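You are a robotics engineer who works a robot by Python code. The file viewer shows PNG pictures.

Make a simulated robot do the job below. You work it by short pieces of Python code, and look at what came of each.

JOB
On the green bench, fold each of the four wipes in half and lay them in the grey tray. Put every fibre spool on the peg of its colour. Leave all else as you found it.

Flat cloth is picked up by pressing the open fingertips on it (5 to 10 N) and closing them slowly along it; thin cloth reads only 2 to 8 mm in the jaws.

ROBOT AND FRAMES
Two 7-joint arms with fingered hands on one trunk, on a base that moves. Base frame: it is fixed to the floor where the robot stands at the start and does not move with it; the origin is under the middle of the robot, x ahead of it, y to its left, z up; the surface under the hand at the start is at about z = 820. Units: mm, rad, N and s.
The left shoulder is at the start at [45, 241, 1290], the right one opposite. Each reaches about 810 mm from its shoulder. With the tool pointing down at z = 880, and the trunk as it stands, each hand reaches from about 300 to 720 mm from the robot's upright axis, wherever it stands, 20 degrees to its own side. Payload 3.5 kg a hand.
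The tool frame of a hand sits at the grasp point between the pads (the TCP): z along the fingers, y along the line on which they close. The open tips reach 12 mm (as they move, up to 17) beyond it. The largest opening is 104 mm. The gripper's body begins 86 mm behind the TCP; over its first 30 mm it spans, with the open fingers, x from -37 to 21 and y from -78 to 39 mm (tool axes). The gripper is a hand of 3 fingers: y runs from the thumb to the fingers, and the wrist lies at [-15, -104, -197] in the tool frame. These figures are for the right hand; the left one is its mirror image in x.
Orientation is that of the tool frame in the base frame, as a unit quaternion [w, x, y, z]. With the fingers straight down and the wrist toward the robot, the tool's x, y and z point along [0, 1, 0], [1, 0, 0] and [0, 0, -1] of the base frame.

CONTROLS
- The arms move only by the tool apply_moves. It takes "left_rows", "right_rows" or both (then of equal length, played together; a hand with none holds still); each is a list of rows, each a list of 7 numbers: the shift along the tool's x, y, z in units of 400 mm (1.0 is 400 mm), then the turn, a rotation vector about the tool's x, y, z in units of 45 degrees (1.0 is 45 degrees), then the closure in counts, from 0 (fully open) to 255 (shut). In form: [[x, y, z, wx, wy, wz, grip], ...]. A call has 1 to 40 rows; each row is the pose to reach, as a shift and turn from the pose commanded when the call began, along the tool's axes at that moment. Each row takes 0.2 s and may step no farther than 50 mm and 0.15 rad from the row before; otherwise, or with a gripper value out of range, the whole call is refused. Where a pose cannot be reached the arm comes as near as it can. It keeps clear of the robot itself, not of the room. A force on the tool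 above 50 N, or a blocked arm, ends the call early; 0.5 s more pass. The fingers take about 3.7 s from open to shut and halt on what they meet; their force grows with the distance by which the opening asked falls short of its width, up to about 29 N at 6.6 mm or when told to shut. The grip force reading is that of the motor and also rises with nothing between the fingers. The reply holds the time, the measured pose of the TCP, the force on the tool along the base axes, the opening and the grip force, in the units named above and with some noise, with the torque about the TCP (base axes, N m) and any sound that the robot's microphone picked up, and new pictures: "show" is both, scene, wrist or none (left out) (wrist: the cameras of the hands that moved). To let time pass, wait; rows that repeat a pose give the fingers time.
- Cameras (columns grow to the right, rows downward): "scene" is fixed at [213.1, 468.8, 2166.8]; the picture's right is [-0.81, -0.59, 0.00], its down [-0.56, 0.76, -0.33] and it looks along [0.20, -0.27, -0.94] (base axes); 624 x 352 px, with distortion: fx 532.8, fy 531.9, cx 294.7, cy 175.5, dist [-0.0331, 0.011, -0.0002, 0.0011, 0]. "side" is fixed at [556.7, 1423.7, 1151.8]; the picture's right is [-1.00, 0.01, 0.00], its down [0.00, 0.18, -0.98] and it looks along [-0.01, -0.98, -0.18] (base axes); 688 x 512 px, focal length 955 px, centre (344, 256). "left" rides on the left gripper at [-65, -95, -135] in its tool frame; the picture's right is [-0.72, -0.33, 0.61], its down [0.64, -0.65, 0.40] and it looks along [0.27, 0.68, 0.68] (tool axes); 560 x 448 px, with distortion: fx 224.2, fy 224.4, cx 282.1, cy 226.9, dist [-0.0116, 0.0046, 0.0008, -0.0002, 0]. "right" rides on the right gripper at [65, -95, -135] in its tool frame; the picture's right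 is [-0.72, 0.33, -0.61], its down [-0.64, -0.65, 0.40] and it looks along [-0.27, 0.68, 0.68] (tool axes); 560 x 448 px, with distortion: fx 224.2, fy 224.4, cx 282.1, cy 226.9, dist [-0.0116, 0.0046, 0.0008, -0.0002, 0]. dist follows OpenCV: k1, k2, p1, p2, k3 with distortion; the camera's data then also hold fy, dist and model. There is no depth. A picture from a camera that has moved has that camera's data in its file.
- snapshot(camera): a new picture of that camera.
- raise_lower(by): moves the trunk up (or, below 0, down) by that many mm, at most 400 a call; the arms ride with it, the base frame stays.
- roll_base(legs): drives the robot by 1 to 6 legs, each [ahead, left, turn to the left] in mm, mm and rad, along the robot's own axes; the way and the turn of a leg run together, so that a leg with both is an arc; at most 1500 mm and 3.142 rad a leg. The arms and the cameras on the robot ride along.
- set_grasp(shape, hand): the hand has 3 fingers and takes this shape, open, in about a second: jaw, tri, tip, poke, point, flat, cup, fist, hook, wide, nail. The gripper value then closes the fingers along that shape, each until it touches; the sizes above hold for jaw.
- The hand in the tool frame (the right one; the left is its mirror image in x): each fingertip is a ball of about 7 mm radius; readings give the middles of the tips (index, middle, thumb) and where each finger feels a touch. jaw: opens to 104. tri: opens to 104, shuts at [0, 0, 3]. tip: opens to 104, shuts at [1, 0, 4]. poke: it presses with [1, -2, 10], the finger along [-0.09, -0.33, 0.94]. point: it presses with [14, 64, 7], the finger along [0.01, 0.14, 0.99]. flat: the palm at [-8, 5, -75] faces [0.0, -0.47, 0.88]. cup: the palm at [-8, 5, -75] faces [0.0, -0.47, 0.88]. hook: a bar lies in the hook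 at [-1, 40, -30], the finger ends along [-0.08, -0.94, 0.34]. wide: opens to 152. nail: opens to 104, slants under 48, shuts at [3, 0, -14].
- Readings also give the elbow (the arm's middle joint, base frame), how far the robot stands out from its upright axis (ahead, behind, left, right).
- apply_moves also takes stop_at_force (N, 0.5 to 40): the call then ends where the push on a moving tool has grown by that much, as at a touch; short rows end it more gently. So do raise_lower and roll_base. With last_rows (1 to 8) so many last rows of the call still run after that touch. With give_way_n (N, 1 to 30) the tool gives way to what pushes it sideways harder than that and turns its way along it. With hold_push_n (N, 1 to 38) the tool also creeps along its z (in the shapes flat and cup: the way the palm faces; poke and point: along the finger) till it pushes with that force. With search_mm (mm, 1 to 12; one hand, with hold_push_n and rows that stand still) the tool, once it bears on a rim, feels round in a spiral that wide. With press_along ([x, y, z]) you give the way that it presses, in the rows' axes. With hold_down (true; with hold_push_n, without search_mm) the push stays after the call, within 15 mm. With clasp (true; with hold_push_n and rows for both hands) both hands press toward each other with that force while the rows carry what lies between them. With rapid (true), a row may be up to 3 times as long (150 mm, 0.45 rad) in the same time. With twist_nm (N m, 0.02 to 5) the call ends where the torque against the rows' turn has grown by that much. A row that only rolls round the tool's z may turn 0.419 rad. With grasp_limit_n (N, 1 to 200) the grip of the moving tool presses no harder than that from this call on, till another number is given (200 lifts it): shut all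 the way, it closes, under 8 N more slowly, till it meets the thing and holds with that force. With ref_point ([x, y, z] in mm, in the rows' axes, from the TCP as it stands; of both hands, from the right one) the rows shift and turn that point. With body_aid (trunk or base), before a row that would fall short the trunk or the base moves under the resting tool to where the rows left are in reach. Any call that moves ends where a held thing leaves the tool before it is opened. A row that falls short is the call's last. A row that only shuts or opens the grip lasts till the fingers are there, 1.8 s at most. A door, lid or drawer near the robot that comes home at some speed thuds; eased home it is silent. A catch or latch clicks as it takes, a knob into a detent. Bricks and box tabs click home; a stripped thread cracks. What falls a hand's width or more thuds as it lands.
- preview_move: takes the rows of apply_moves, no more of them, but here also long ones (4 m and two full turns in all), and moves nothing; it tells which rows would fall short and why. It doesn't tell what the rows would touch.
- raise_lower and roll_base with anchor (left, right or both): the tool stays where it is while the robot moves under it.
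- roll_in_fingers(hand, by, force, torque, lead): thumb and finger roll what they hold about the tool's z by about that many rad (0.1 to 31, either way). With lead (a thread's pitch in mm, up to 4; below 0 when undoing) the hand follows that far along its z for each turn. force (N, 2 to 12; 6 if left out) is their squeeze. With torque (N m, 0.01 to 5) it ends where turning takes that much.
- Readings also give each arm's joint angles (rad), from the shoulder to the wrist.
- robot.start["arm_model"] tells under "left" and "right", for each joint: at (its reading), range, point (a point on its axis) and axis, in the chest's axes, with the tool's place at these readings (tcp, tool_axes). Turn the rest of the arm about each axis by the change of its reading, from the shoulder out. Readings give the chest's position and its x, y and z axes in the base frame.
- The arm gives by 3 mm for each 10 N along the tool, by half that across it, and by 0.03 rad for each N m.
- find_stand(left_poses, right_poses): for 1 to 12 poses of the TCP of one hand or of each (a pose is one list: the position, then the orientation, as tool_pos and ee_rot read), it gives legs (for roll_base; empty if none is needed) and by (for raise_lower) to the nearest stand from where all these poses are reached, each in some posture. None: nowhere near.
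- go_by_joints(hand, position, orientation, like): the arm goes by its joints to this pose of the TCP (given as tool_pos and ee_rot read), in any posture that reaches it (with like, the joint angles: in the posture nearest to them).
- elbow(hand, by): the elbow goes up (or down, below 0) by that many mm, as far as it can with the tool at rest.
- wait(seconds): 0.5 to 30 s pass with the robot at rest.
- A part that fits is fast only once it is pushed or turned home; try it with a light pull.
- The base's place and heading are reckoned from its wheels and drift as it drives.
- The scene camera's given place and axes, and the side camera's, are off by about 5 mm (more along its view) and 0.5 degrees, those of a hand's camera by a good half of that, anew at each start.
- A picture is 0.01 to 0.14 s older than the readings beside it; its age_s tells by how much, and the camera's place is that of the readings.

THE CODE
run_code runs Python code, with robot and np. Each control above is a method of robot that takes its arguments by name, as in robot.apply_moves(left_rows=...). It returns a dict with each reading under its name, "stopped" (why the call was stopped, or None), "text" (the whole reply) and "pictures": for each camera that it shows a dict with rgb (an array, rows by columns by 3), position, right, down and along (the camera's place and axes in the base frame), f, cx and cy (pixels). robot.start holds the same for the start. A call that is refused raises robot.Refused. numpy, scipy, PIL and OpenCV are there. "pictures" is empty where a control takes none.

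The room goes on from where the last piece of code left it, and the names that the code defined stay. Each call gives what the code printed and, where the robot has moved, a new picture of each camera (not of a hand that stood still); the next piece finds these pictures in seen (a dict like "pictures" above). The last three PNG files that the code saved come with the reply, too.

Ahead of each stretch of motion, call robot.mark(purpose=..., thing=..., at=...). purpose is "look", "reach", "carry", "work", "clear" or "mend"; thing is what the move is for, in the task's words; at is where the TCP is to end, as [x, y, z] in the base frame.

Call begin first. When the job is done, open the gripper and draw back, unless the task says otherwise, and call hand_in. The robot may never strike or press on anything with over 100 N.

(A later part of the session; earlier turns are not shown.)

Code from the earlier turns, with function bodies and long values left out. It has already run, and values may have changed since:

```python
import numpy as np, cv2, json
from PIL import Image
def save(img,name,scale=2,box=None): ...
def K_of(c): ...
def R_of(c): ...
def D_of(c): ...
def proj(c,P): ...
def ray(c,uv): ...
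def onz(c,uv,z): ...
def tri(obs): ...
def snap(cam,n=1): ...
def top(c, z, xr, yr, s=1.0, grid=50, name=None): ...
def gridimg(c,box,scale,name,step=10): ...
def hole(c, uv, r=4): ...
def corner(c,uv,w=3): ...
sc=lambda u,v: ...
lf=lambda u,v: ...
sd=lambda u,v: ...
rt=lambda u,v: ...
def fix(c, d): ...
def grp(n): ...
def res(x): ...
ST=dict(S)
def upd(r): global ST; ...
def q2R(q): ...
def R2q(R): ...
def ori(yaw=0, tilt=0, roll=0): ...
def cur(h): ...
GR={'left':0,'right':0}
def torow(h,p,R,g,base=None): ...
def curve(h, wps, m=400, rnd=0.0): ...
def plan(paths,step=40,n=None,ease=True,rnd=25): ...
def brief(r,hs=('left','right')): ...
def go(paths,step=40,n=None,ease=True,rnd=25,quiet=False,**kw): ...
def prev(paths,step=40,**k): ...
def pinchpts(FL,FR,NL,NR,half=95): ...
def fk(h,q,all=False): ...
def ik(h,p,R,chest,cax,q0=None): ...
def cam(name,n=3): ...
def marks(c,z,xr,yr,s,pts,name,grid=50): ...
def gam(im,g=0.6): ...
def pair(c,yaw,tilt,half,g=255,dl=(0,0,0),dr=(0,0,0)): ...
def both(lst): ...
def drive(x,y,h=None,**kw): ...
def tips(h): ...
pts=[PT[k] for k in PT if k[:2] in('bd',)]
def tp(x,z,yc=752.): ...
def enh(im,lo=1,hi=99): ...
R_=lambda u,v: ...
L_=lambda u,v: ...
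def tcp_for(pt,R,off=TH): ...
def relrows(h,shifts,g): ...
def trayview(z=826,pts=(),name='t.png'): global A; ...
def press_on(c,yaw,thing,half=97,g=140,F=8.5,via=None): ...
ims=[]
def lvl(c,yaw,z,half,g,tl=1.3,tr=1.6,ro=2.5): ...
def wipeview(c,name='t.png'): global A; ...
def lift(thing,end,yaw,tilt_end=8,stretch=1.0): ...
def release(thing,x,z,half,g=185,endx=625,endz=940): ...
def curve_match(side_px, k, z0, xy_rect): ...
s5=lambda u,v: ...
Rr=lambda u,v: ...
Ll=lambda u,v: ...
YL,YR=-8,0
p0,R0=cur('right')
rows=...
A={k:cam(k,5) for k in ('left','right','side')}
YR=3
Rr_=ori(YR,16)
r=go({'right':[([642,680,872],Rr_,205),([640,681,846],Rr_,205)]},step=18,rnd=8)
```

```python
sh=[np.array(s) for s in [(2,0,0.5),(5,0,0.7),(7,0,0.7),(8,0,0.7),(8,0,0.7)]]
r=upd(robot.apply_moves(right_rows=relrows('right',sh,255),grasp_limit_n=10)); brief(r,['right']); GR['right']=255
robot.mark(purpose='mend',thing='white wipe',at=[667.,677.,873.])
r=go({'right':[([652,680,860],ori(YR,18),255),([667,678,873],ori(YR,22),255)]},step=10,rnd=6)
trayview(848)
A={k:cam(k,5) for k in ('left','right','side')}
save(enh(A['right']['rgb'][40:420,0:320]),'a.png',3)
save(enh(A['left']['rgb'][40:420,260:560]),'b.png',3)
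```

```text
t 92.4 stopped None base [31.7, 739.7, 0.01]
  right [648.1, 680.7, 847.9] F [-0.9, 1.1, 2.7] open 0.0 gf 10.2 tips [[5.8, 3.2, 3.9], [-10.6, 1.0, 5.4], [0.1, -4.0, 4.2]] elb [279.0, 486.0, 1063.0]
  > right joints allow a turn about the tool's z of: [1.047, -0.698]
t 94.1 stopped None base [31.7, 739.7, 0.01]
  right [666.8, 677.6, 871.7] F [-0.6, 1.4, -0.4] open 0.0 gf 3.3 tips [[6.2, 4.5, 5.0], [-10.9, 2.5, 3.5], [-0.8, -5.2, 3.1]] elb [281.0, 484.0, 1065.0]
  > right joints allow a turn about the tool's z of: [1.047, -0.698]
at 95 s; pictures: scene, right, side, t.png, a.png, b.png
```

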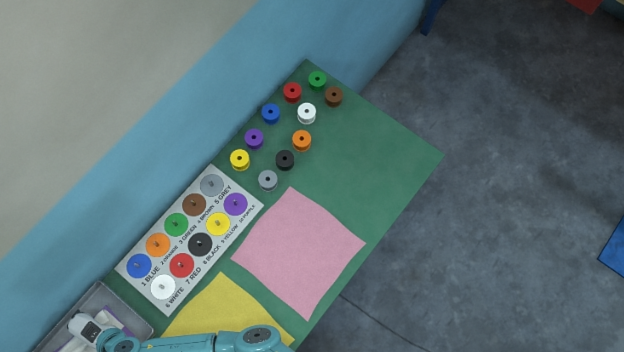

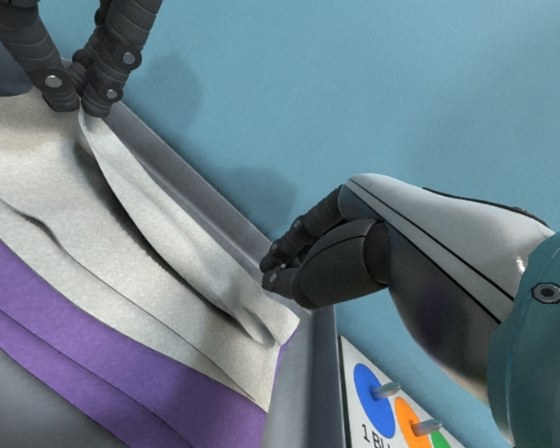

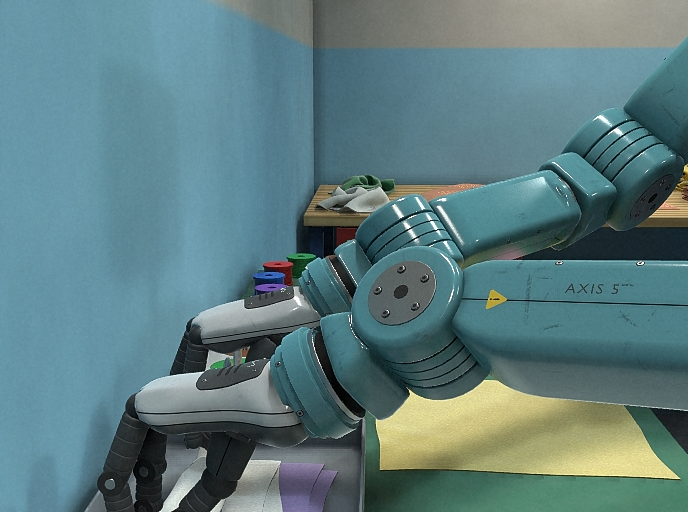

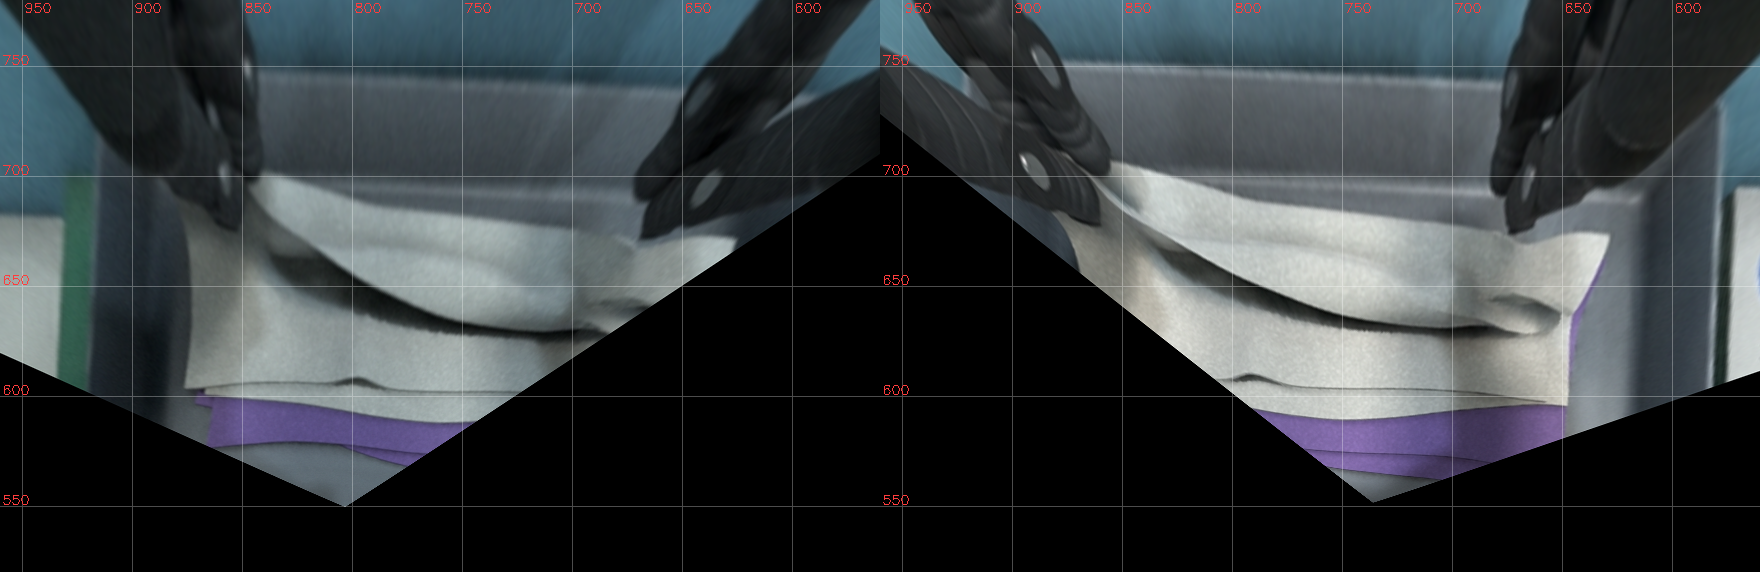

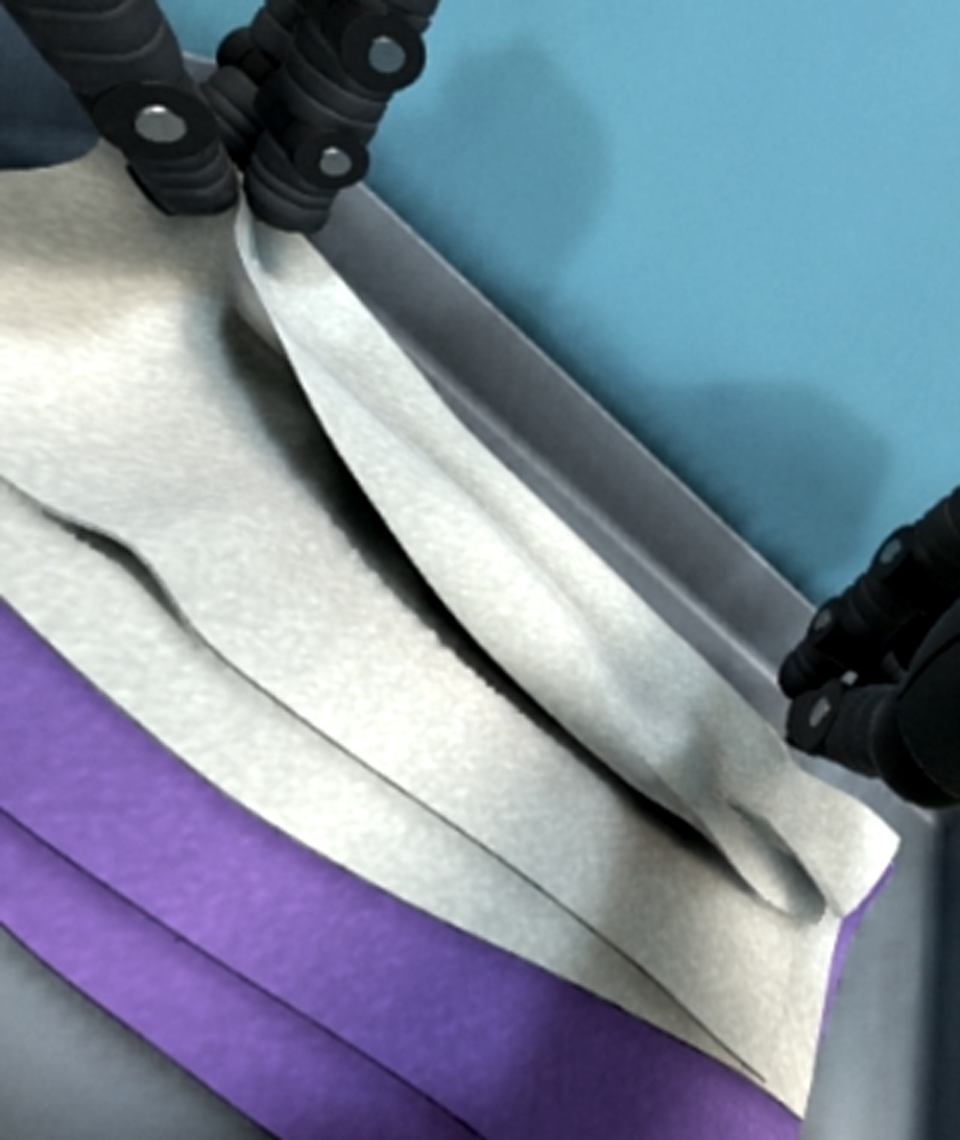

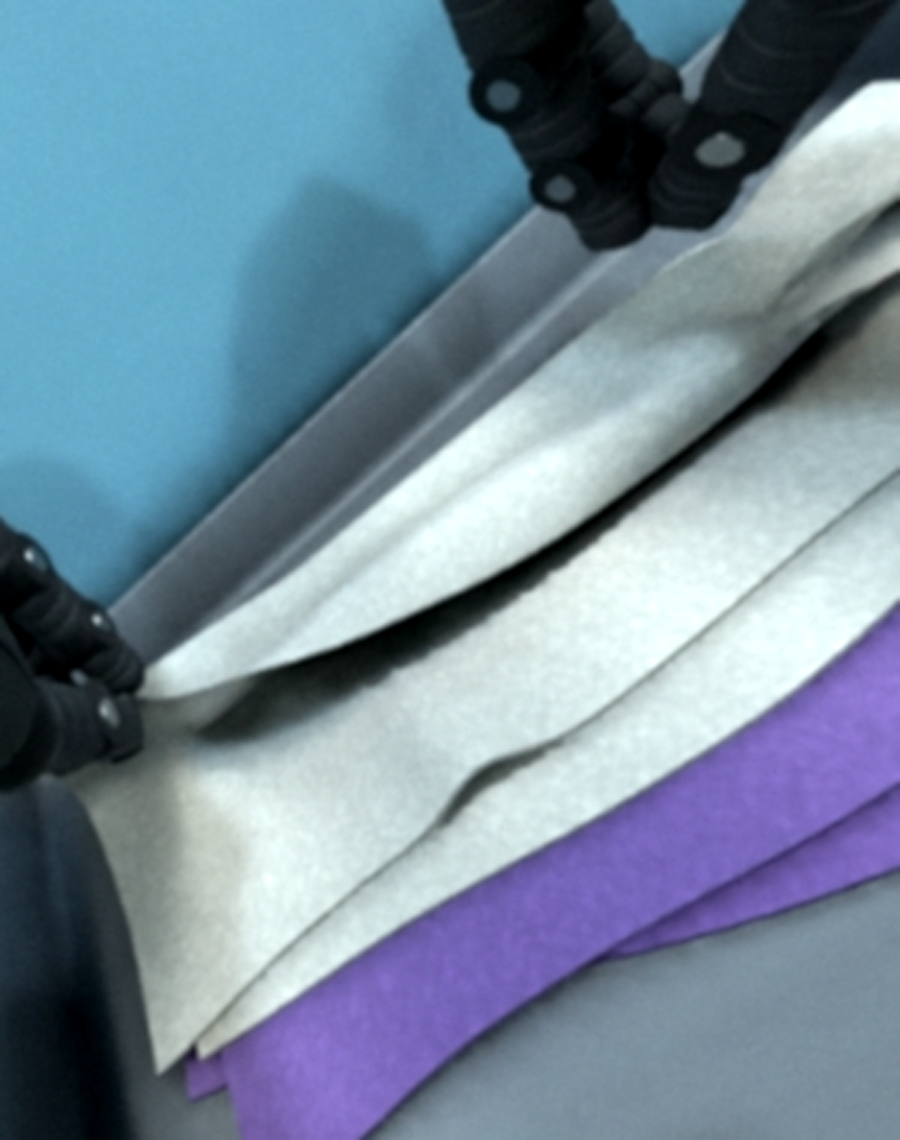

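```python
def spread_pose(thumb,s,dz,yaw):
    tilt=np.degrees(np.arcsin((dz+1.0)/s)); R=ori(yaw,tilt)
    return np.array(thumb,float)-R.apply([0,-s/2,3.0]),R,float(np.clip((121-s)/0.42,0,255))
robot.mark(purpose='mend',thing='white wipe',at=[627.,700.,843.])
w1=spread_pose([614,699,868],32,4.5,2); w2=spread_pose([611,699,842],32,4.5,2)
r=go({'right':[w1,w2]},step=20,rnd=10)
m0=(np.array(ST['right_contact_force']),np.array(ST['right_moment']))
g=w2[2]
rows=relrows('right',[(0,0,-z) for z in (1.5,2.5,2.5,2.5,2.5)],g)
r=upd(robot.apply_moves(right_rows=rows,hold_push_n=6,press_along=[0,-0.17,0.985])); brief(r,['right'])
print(tips('right').round(1),m0,ST['right_moment'],ST.get('right_mean force'))
trayview(836,[tips('right')[2],tips('right')[0]])
```

```text
t 96.9 stopped None base [31.7, 739.7, 0.01]
  right [626.0, 700.1, 846.9] F [0.0, 0.5, 0.3] open 17.6 gf 0.1 tips [[5.7, 15.4, 4.2], [-11.5, 15.0, 3.6], [-0.3, -16.7, 3.0]] elb [281.0, 498.0, 1064.0]
  > right joints allow a turn about the tool's z of: [0.873, -0.873]
t 98.2 stopped None base [31.7, 739.7, 0.01]
  right [626.5, 700.7, 841.7] F [-1.2, -0.5, 7.2] open 16.6 gf 0.2 tips [[5.7, 15.4, 4.2], [-11.5, 15.0, 3.6], [-1.7, -16.9, 2.5]] elb [281.0, 501.0, 1064.0]
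  > right joints allow a turn about the tool's z of: [0.873, -0.873]
[[642.2 706.9 840.3]
 [642.3 689.7 840.8]
 [610.4 698.4 836.2]] (array([0. , 0.5, 0.3]), array([-0.07,  0.04, -0.04])) [-0.06, 0.18, -0.01] [-0.88, -0.24, 4.89]
at 98 s; pictures: scene, right, side, t.png
```

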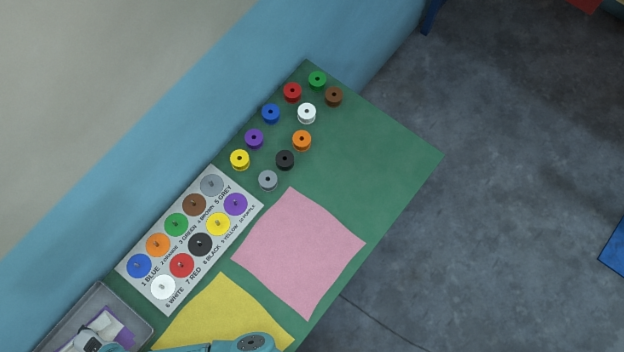

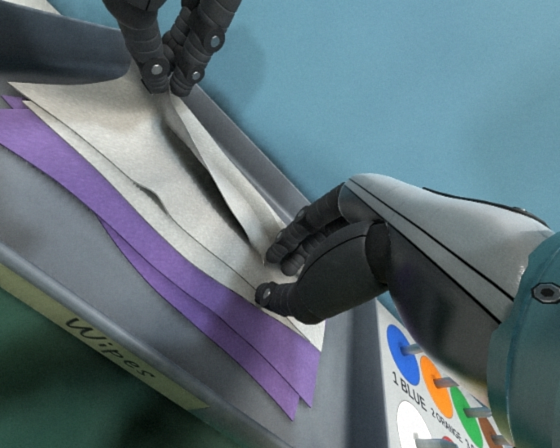

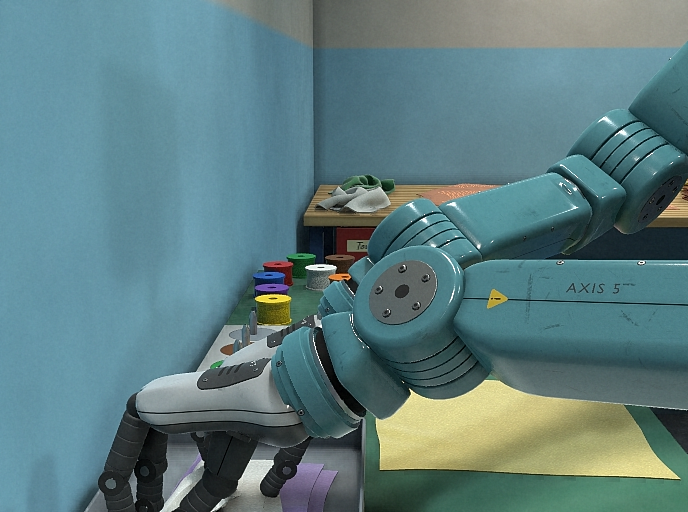

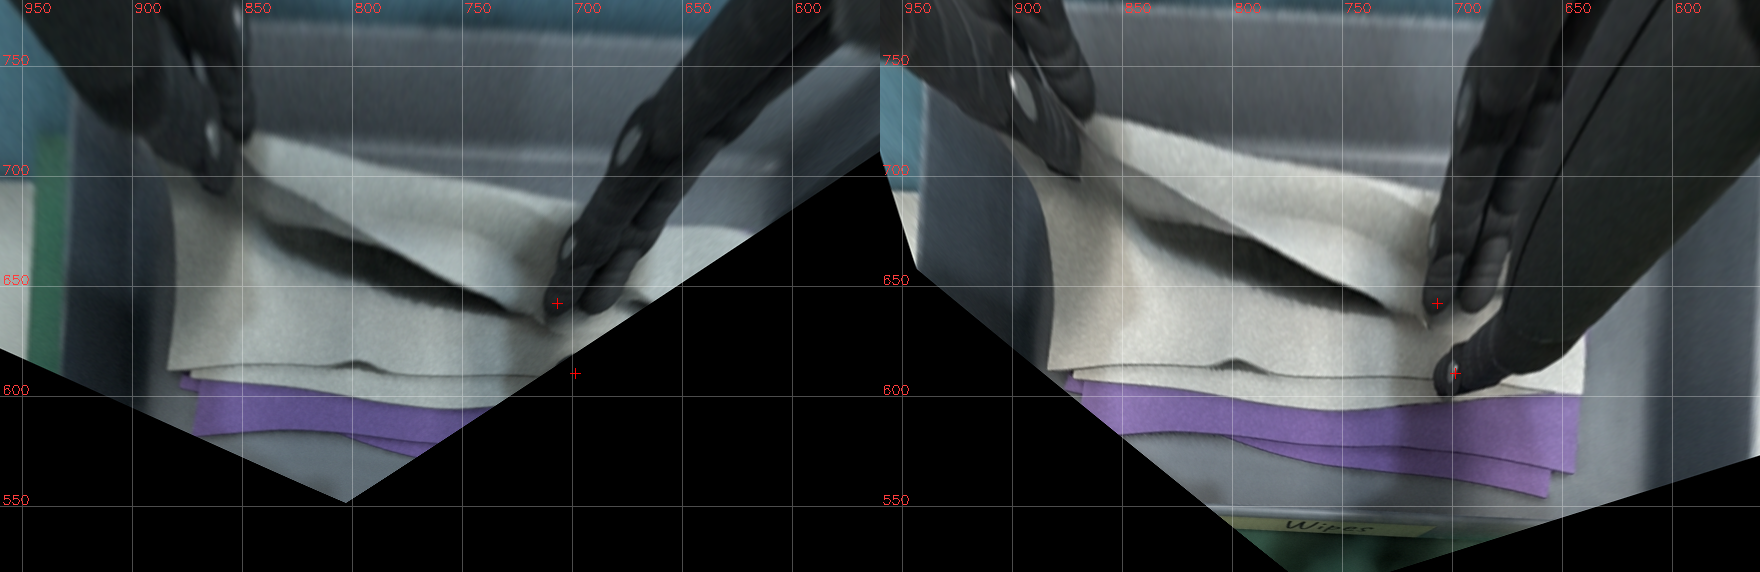

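```python
p0,R0=cur('right'); th=p0+R0.apply([0,-16,3.0])
robot.mark(purpose='mend',thing='white wipe',at=[642.,700.,841.])
rows=[]
for s,dz in [(32,2.8)]+[(s,2.6) for s in np.linspace(32,64,8)[1:]]:
    p,R,g=spread_pose(th,s,dz,2); rows.append(torow('right',p,R,g))
r=upd(robot.apply_moves(right_rows=rows)); brief(r,['right']); GR['right']=g
print(tips('right').round(1),m0,ST['right_moment'])
trayview(833,[tips('right')[2],tips('right')[0]])
```

```text
t 100.2 stopped None base [31.7, 739.7, 0.01]
  right [642.9, 701.3, 840.4] F [-1.7, 0.0, 5.1] open 51.8 gf 9.8 tips [[6.0, 31.8, 4.4], [-11.1, 32.8, 3.5], [1.1, -33.9, 2.7]] elb [305.0, 525.0, 1089.0]
  > right joints allow a turn about the tool's z of: [0.524, -0.698]
[[674.7 708.2 837.9]
 [676.1 691.1 838.8]
 [609.2 701.5 835.7]] (array([0. , 0.5, 0.3]), array([-0.07,  0.04, -0.04])) [-0.02, 0.03, -0.01]
at 101 s; pictures: scene, right, side, t.png
```

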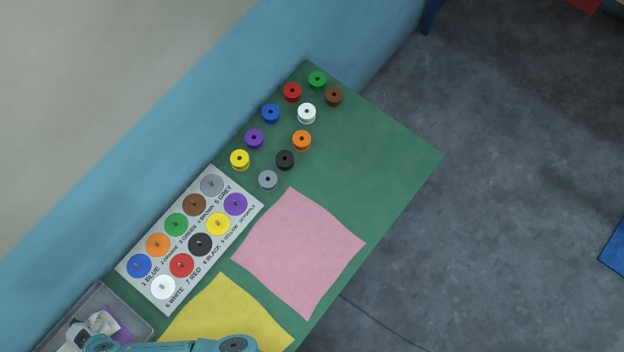

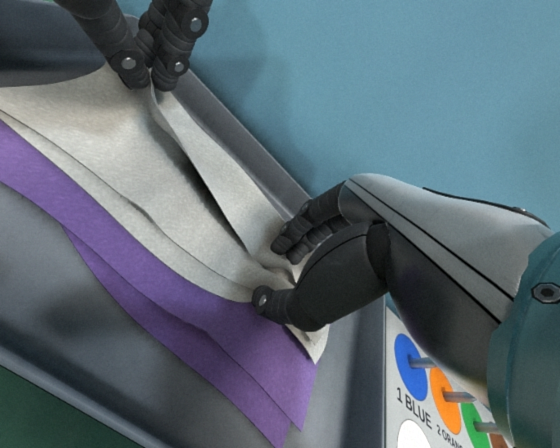

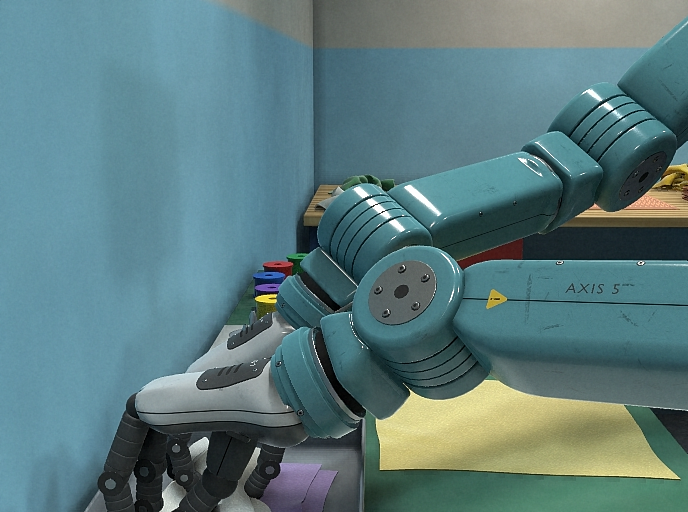

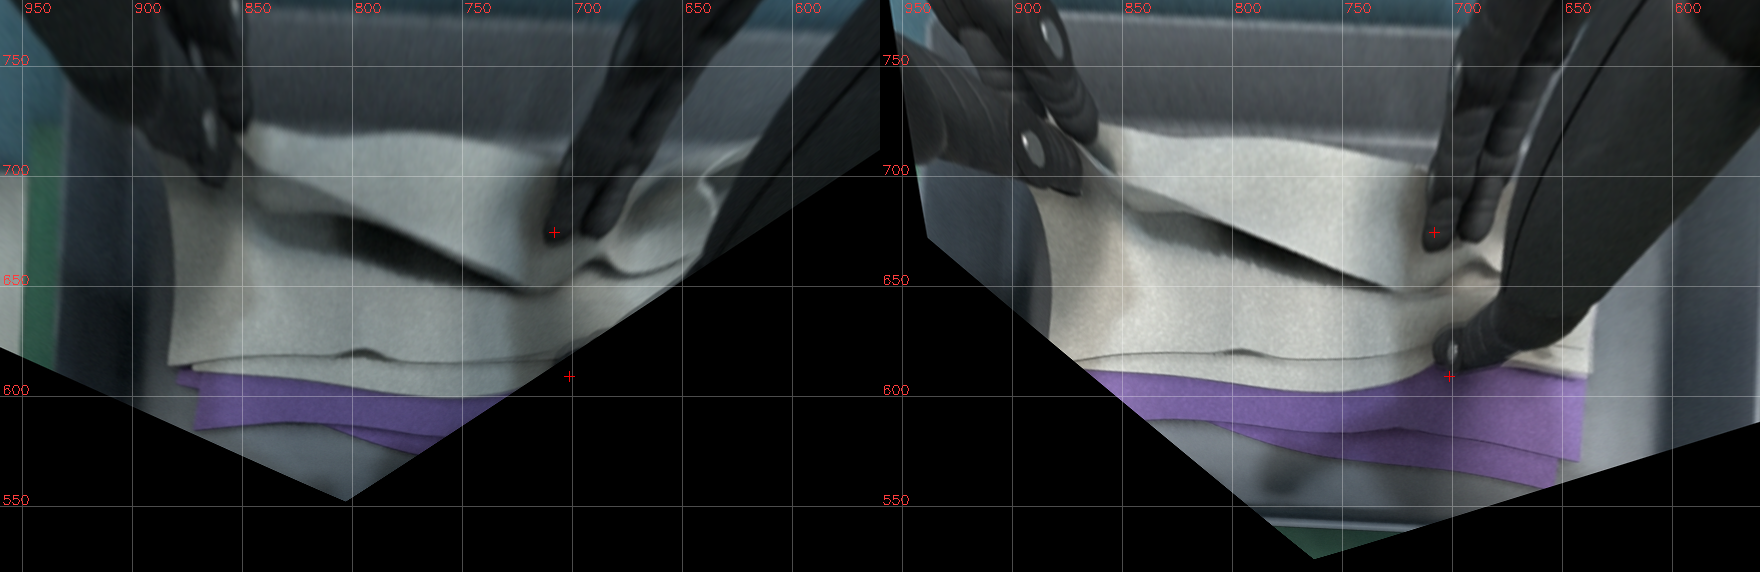

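```python
robot.mark(purpose='mend',thing='white wipe',at=[667.,701.,842.])
p0,R0=cur('right')
rows=[]
def fp(fx,s,tilt,zt):
    R=ori(2,tilt); thumb=np.array([fx-s*np.cos(np.radians(tilt)),701.,zt])
    return thumb-R.apply([0,-s/2,3.0]),R,float(np.clip((121-s)/0.42,0,255))
seq=[(66,2.0,838.8),(60,1.8,838.8),(54,2,838.8),(48,2.2,838.8),(42,3,838.6),(36,4,838.6),(30,6,838.6),(24,9,838.6),(18,12,838.8),(13,14,839),(13,14,839),(13,14,839)]
for s,t,zt in seq:
    p,R,g=fp(675,s,t,zt); rows.append(torow('right',p,R,g))
r=upd(robot.apply_moves(right_rows=rows,grasp_limit_n=13)); brief(r,['right']); GR['right']=255
print(tips('right').round(1))
trayview(836,[tips('right')[2],tips('right')[0]])
```

```text
t 103.3 stopped None base [31.7, 739.7, 0.01]
  right [667.4, 700.7, 841.0] F [-0.7, 1.2, 1.0] open 11.8 gf 13.4 tips [[6.4, 10.2, 2.1], [-11.3, 10.9, 3.2], [1.3, -5.8, -0.2]] elb [299.0, 527.0, 1083.0]
  > right joints allow a turn about the tool's z of: [0.524, -0.524]
[[677.6 707.5 841.3]
 [679.2 689.8 840.5]
 [661.7 701.8 839.8]]
at 103 s; pictures: scene, right, side, t.png
```

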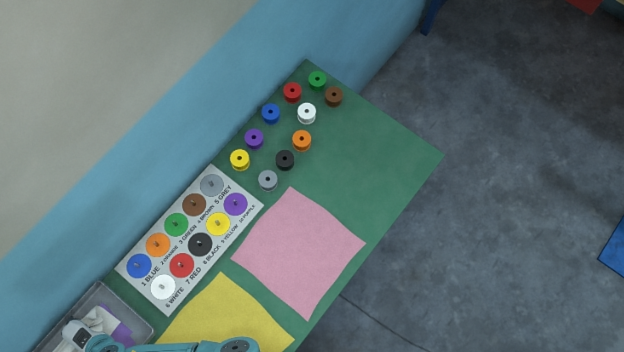

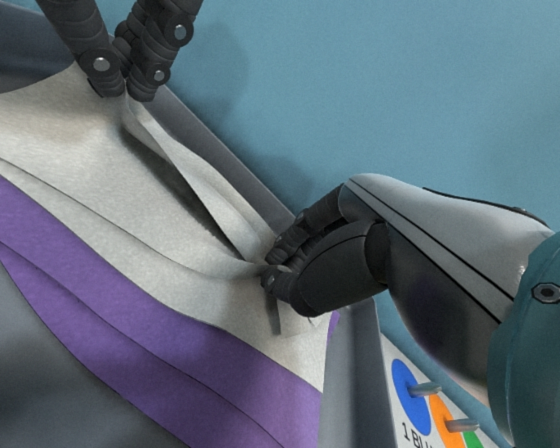

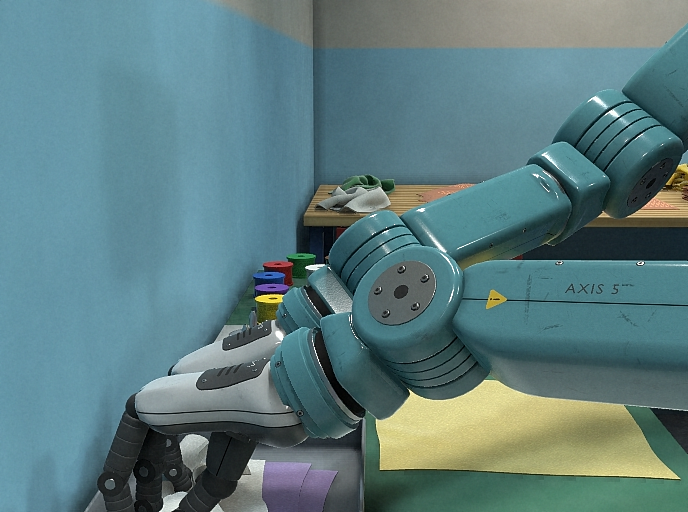

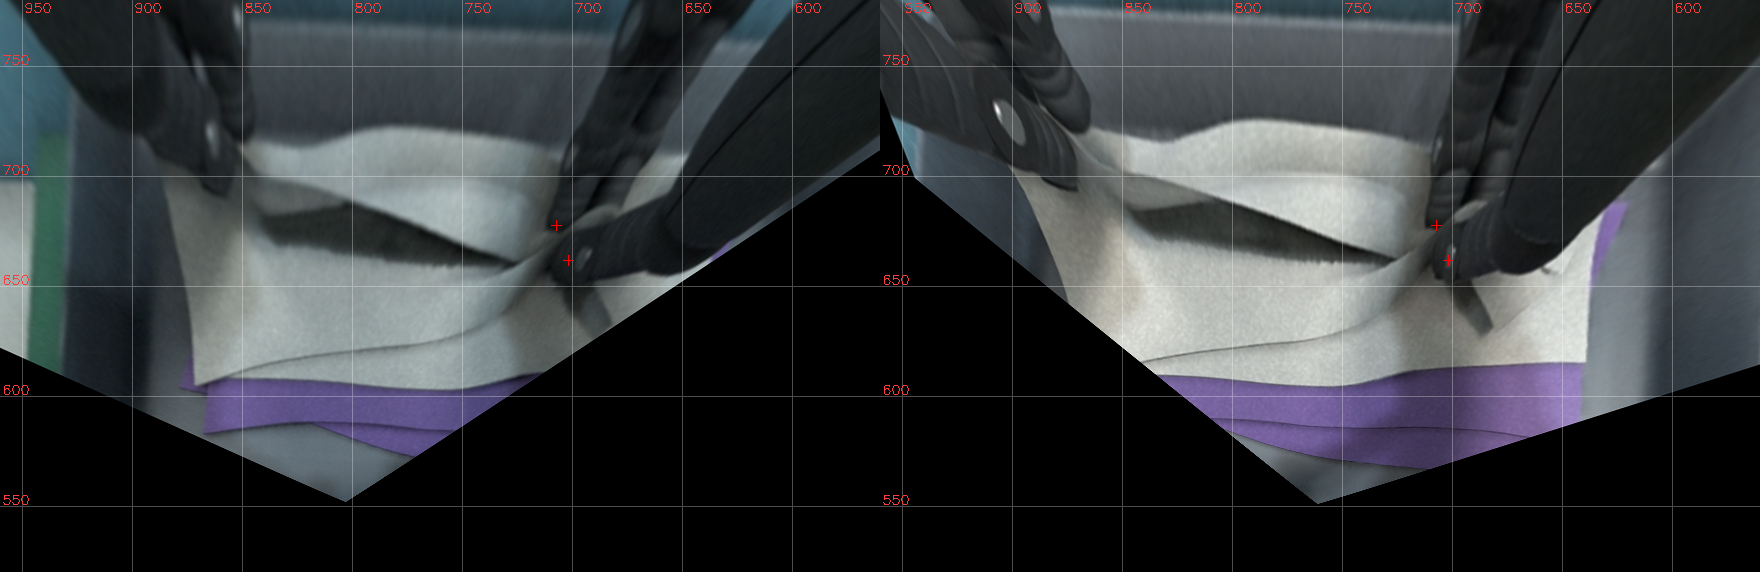

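```python
robot.mark(purpose='mend',thing='white wipe',at=[655.,770.,905.])
r=go({'right':[([666,700,865],ori(2,15),255),([650,693,905],ori(2,16),255)],'left':[([675,849,877],ori(YL,22),255),([660,848,905],ori(YL,18),255)]},step=14,rnd=8,grasp_limit_n=13)
trayview(836)
save(A['side']['rgb'],'a.png',5,(100,380,380,512))
```

```text
t 105.4 stopped None base [31.7, 739.7, 0.01]
  right [650.2, 693.1, 904.8] F [0.1, 1.7, -0.1] open 5.8 gf 12.7 tips [[6.2, 8.6, 4.1], [-11.0, 8.8, 4.8], [1.6, -5.6, 0.8]] elb [290.0, 483.0, 1073.0]
  left [660.1, 848.2, 904.9] F [-0.1, -0.3, -0.6] open 0.0 gf 12.4 tips [[-8.2, -1.4, 3.1], [10.9, 2.0, 5.2], [2.3, -9.3, 3.0]] elb [277.0, 1050.0, 1075.0]
  > left joints allow a turn about the tool's z of: [0.698, -1.571]
  > right joints allow a turn about the tool's z of: [1.222, -0.873]
at 105 s; pictures: scene, right, left, side, t.png, a.png
```

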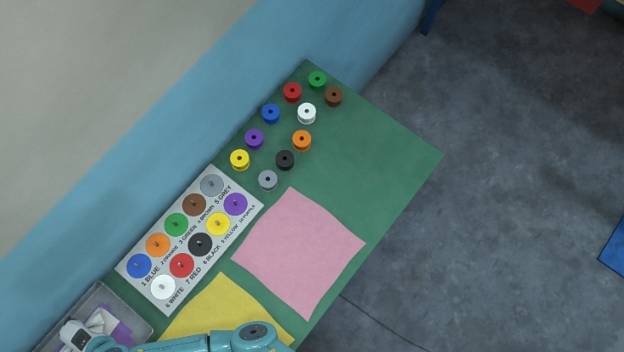

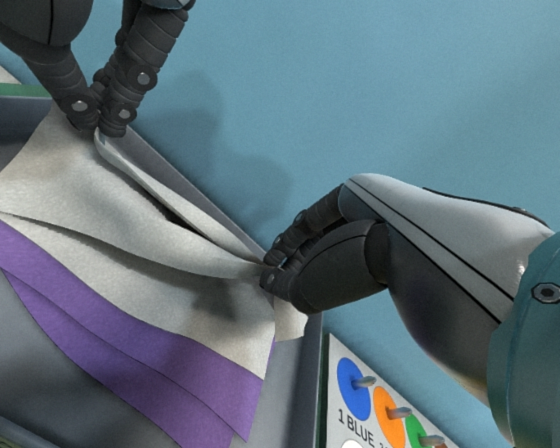

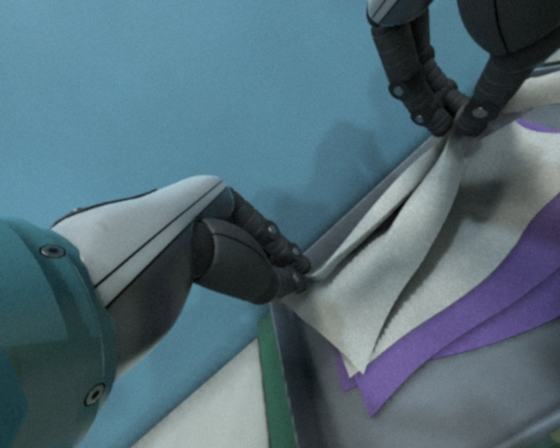

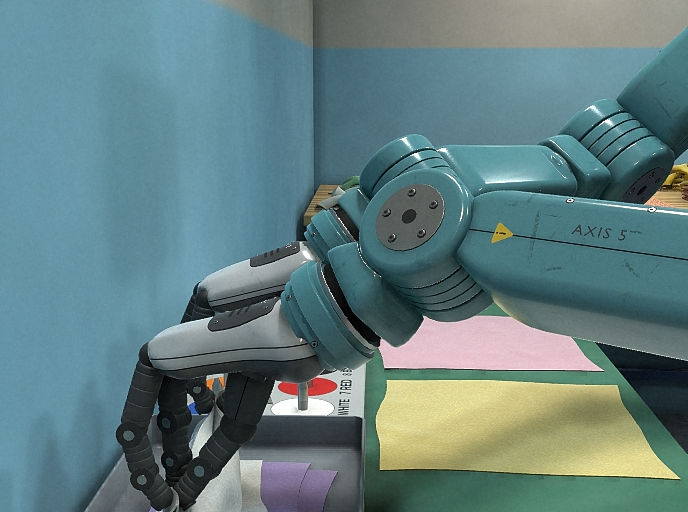

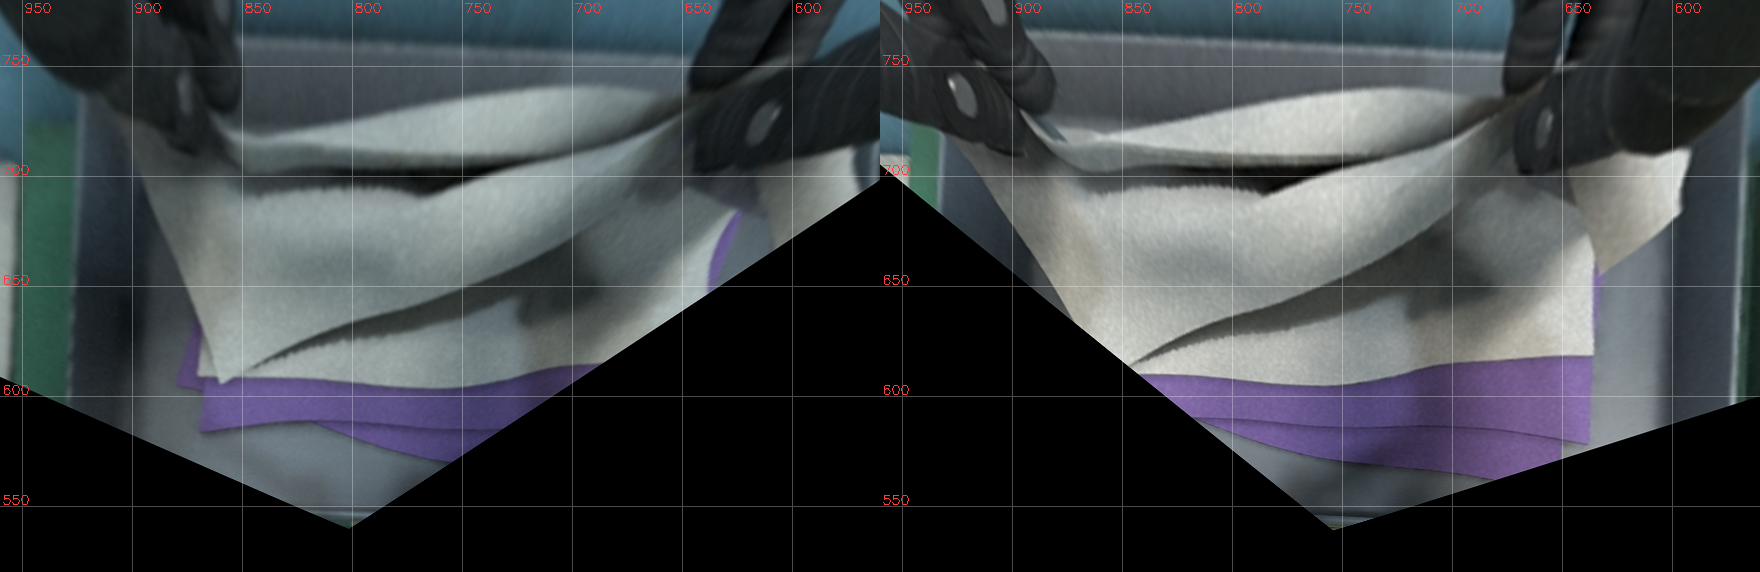

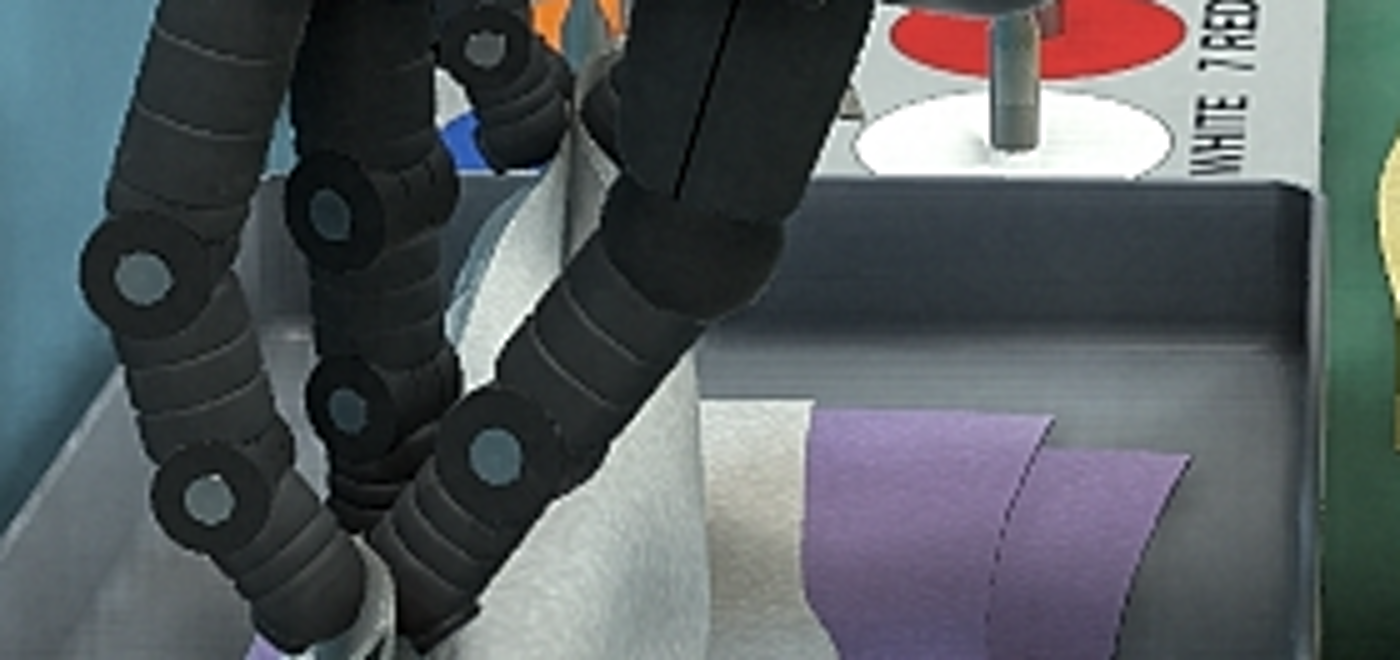

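```python
robot.mark(purpose='mend',thing='white wipe',at=[345.,822.,850.])
def two(x,z,dy,t): return ([x+5,848+dy,z],ori(YL,t),255),([x-3,693+dy,z],ori(2,t),255)
path=both([two(640,975,0,16),two(590,1000,10,14),two(515,985,40,10),two(465,950,52,8),two(405,898,52,5),two(345,850,52,3)])
prev(path)
r=go(path,step=26)
wipeview([420,815])
```

```text
15 rows: every row is in reach
left fingertips at the last pose, as now bent (base frame): [[348.0, 891.0, 847.0], [355.0, 910.0, 845.0], [342.0, 903.0, 847.0]]
right fingertips at the last pose, as now bent (base frame): [[352.0, 751.0, 845.0], [352.0, 734.0, 845.0], [337.0, 746.0, 848.0]]
t 110.3 stopped None base [31.7, 739.7, 0.01]
  left [350.2, 900.1, 850.0] F [0.1, -1.0, 0.7] open 0.0 gf 13.3 tips [[-8.9, 0.4, 2.8], [10.9, 2.0, 5.2], [2.3, -9.3, 3.0]] elb [108.0, 1177.0, 1061.0]
  right [342.3, 744.8, 848.6] F [0.1, 0.8, 1.0] open 5.9 gf 12.9 tips [[6.2, 8.6, 4.1], [-11.0, 8.8, 4.8], [1.3, -6.3, 1.7]] elb [159.0, 457.0, 1000.0]
  > left joints allow a turn about the tool's z of: [5.061, -1.396]
  > right joints allow a turn about the tool's z of: [0.698, -4.887]
at 110 s; pictures: scene, right, left, side, t.png
```

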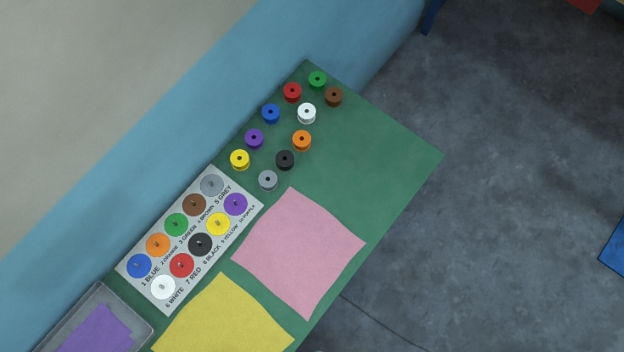

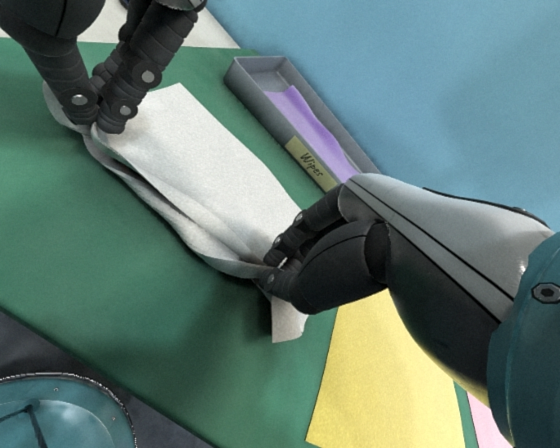

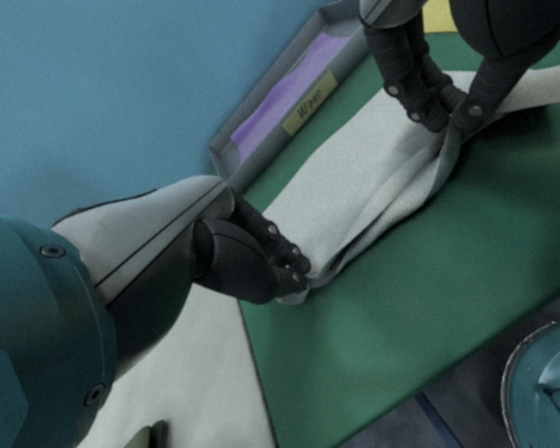

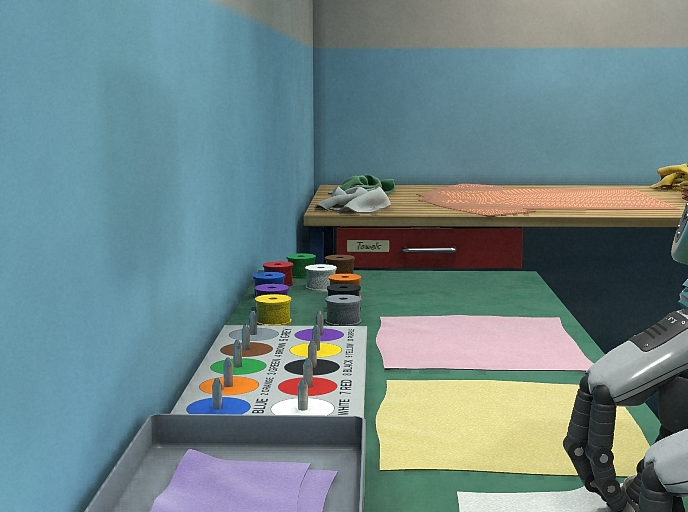

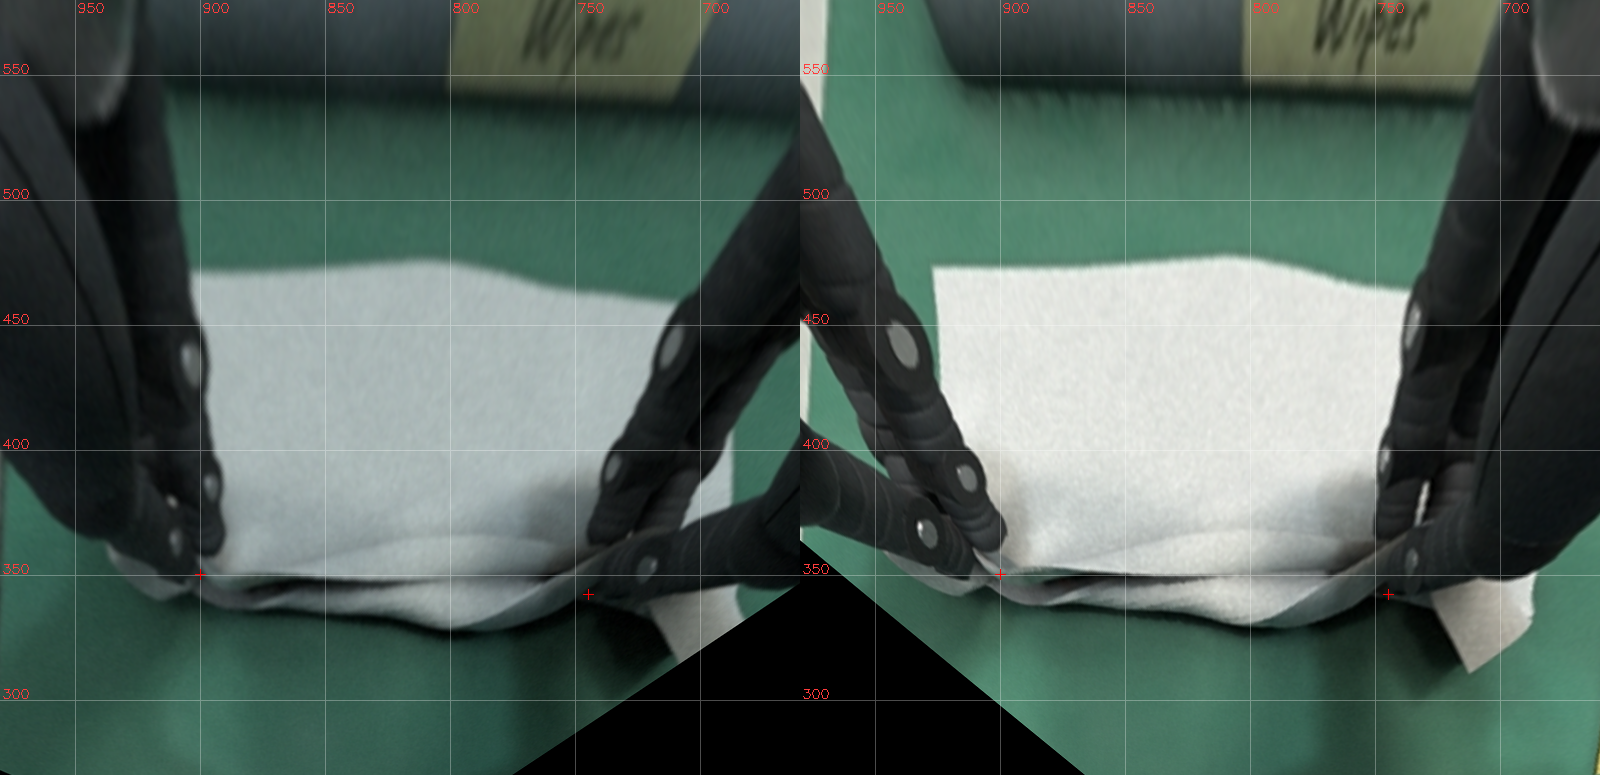

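```python
robot.mark(purpose='mend',thing='white wipe',at=[443.,806.,840.])
G1=184
GR.update(left=G1,right=G1)
wl=([447,899,840],ori(-1,-0.2,2.3),G1); wr=([436,714,840],ori(-4,-0.2,-2.3),G1)
pL,RL_=cur('left'); pR,RR_=cur('right')
rr,_=plan({'left':[(pL+[0,0,30],RL_,G1),(wl[0]+[-15,0,35],wl[1],G1),wl],'right':[(pR+[0,0,30],RR_,G1),(wr[0]+[-15,0,35],wr[1],G1),wr]},step=24,rnd=14)
rows=[[0,0,0,0,0,0,G1]]
r=upd(robot.apply_moves(left_rows=rows+rr['left_rows'],right_rows=rows+rr['right_rows'])); brief(r)
print(tips('left').round(1),tips('right').round(1))
A={k:cam(k,3) for k in ('left','right')}
pts=list(tips('left'))+list(tips('right'))
ims=[marks(A[k],822.5,(300,520),(660,960),3,pts,'t.png',grid=25) for k in('left','right')]
Image.fromarray(np.hstack(ims)).save('t.png')
```

```text
Traceback (most recent call last):
  File "code58", line 7, in <module>
    rr,_=plan({'left':[(pL+[0,0,30],RL_,G1),(wl[0]+[-15,0,35],wl[1],G1),wl],'right':[(pR+[0,0,30],RR_,G1),(wr[0]+[-15,0,35],wr[1],G1),wr]},step=24,rnd=14)
         ~~~~^^^^^^^^^^^^^^^^^^^^^^^^^^^^^^^^^^^^^^^^^^^^^^^^^^^^^^^^^^^^^^^^^^^^^^^^^^^^^^^^^^^^^^^^^^^^^^^^^^^^^^^^^^^^^^^^^^^^^^^^^^^^^^^^^^^^^^^^^^^^^
  File "code5", line 29, in plan
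    hs=list(paths); Vs={h:curve(h,paths[h]) for h in hs}
                          ~~~~~^^^^^^^^^^^^
  File "code5", line 26, in curve
    V=np.array([np.r_[p,(R0.inv()*R).as_rotvec()*330,g] for p,R,g in zip(P,Rs,G)])
ValueError: setting an array element with a sequence. The requested array has an inhomogeneous shape after 1 dimensions. The detected shape was (4,) + inhomogeneous part.
at 110 s; pictures: none, as the robot has not moved
```

```python
V=lambda *a:np.array(a,float)
wl=(V(447,899,840),ori(-1,-0.2,2.3),G1); wr=(V(436,714,840),ori(-4,-0.2,-2.3),G1)
rr,_=plan({'left':[(pL+[0,0,30],RL_,G1),(wl[0]+[-15,0,35],wl[1],G1),wl],'right':[(pR+[0,0,30],RR_,G1),(wr[0]+[-15,0,35],wr[1],G1),wr]},step=24,rnd=14)
rows=[[0,0,0,0,0,0,G1]]
r=upd(robot.apply_moves(left_rows=rows+rr['left_rows'],right_rows=rows+rr['right_rows'])); brief(r)
print(tips('left').round(1),tips('right').round(1))
A={k:cam(k,3) for k in ('left','right')}
pts=list(tips('left'))+list(tips('right'))
ims=[marks(A[k],822.5,(300,520),(660,960),3,pts,'t.png',grid=25) for k in('left','right')]
Image.fromarray(np.hstack(ims)).save('t.png')
```

```text
t 113.6 stopped None base [31.7, 739.7, 0.01]
  left [446.6, 898.9, 840.1] F [0.1, -0.4, 0.6] open 28.4 gf 0.1 tips [[-5.7, 21.9, 4.6], [10.9, 21.4, 4.3], [0.2, -22.9, 2.8]] elb [172.0, 1130.0, 1044.0]
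  right [436.8, 714.4, 839.8] F [-0.3, -0.4, 0.7] open 27.6 gf 0.0 tips [[6.2, 22.2, 4.0], [-11.0, 22.0, 4.3], [0.3, -22.9, 3.2]] elb [204.0, 466.0, 1016.0]
  > left joints allow a turn about the tool's z of: [4.014, -1.396]
  > right joints allow a turn about the tool's z of: [0.698, -3.316]
[[468.4 893.  835.2]
 [468.2 909.6 836.1]
 [423.7 899.6 837.4]] [[459.3 718.9 835.4]
 [458.  701.8 835.8]
 [413.9 716.1 836.8]]
at 114 s; pictures: scene, right, left, side, t.png
```

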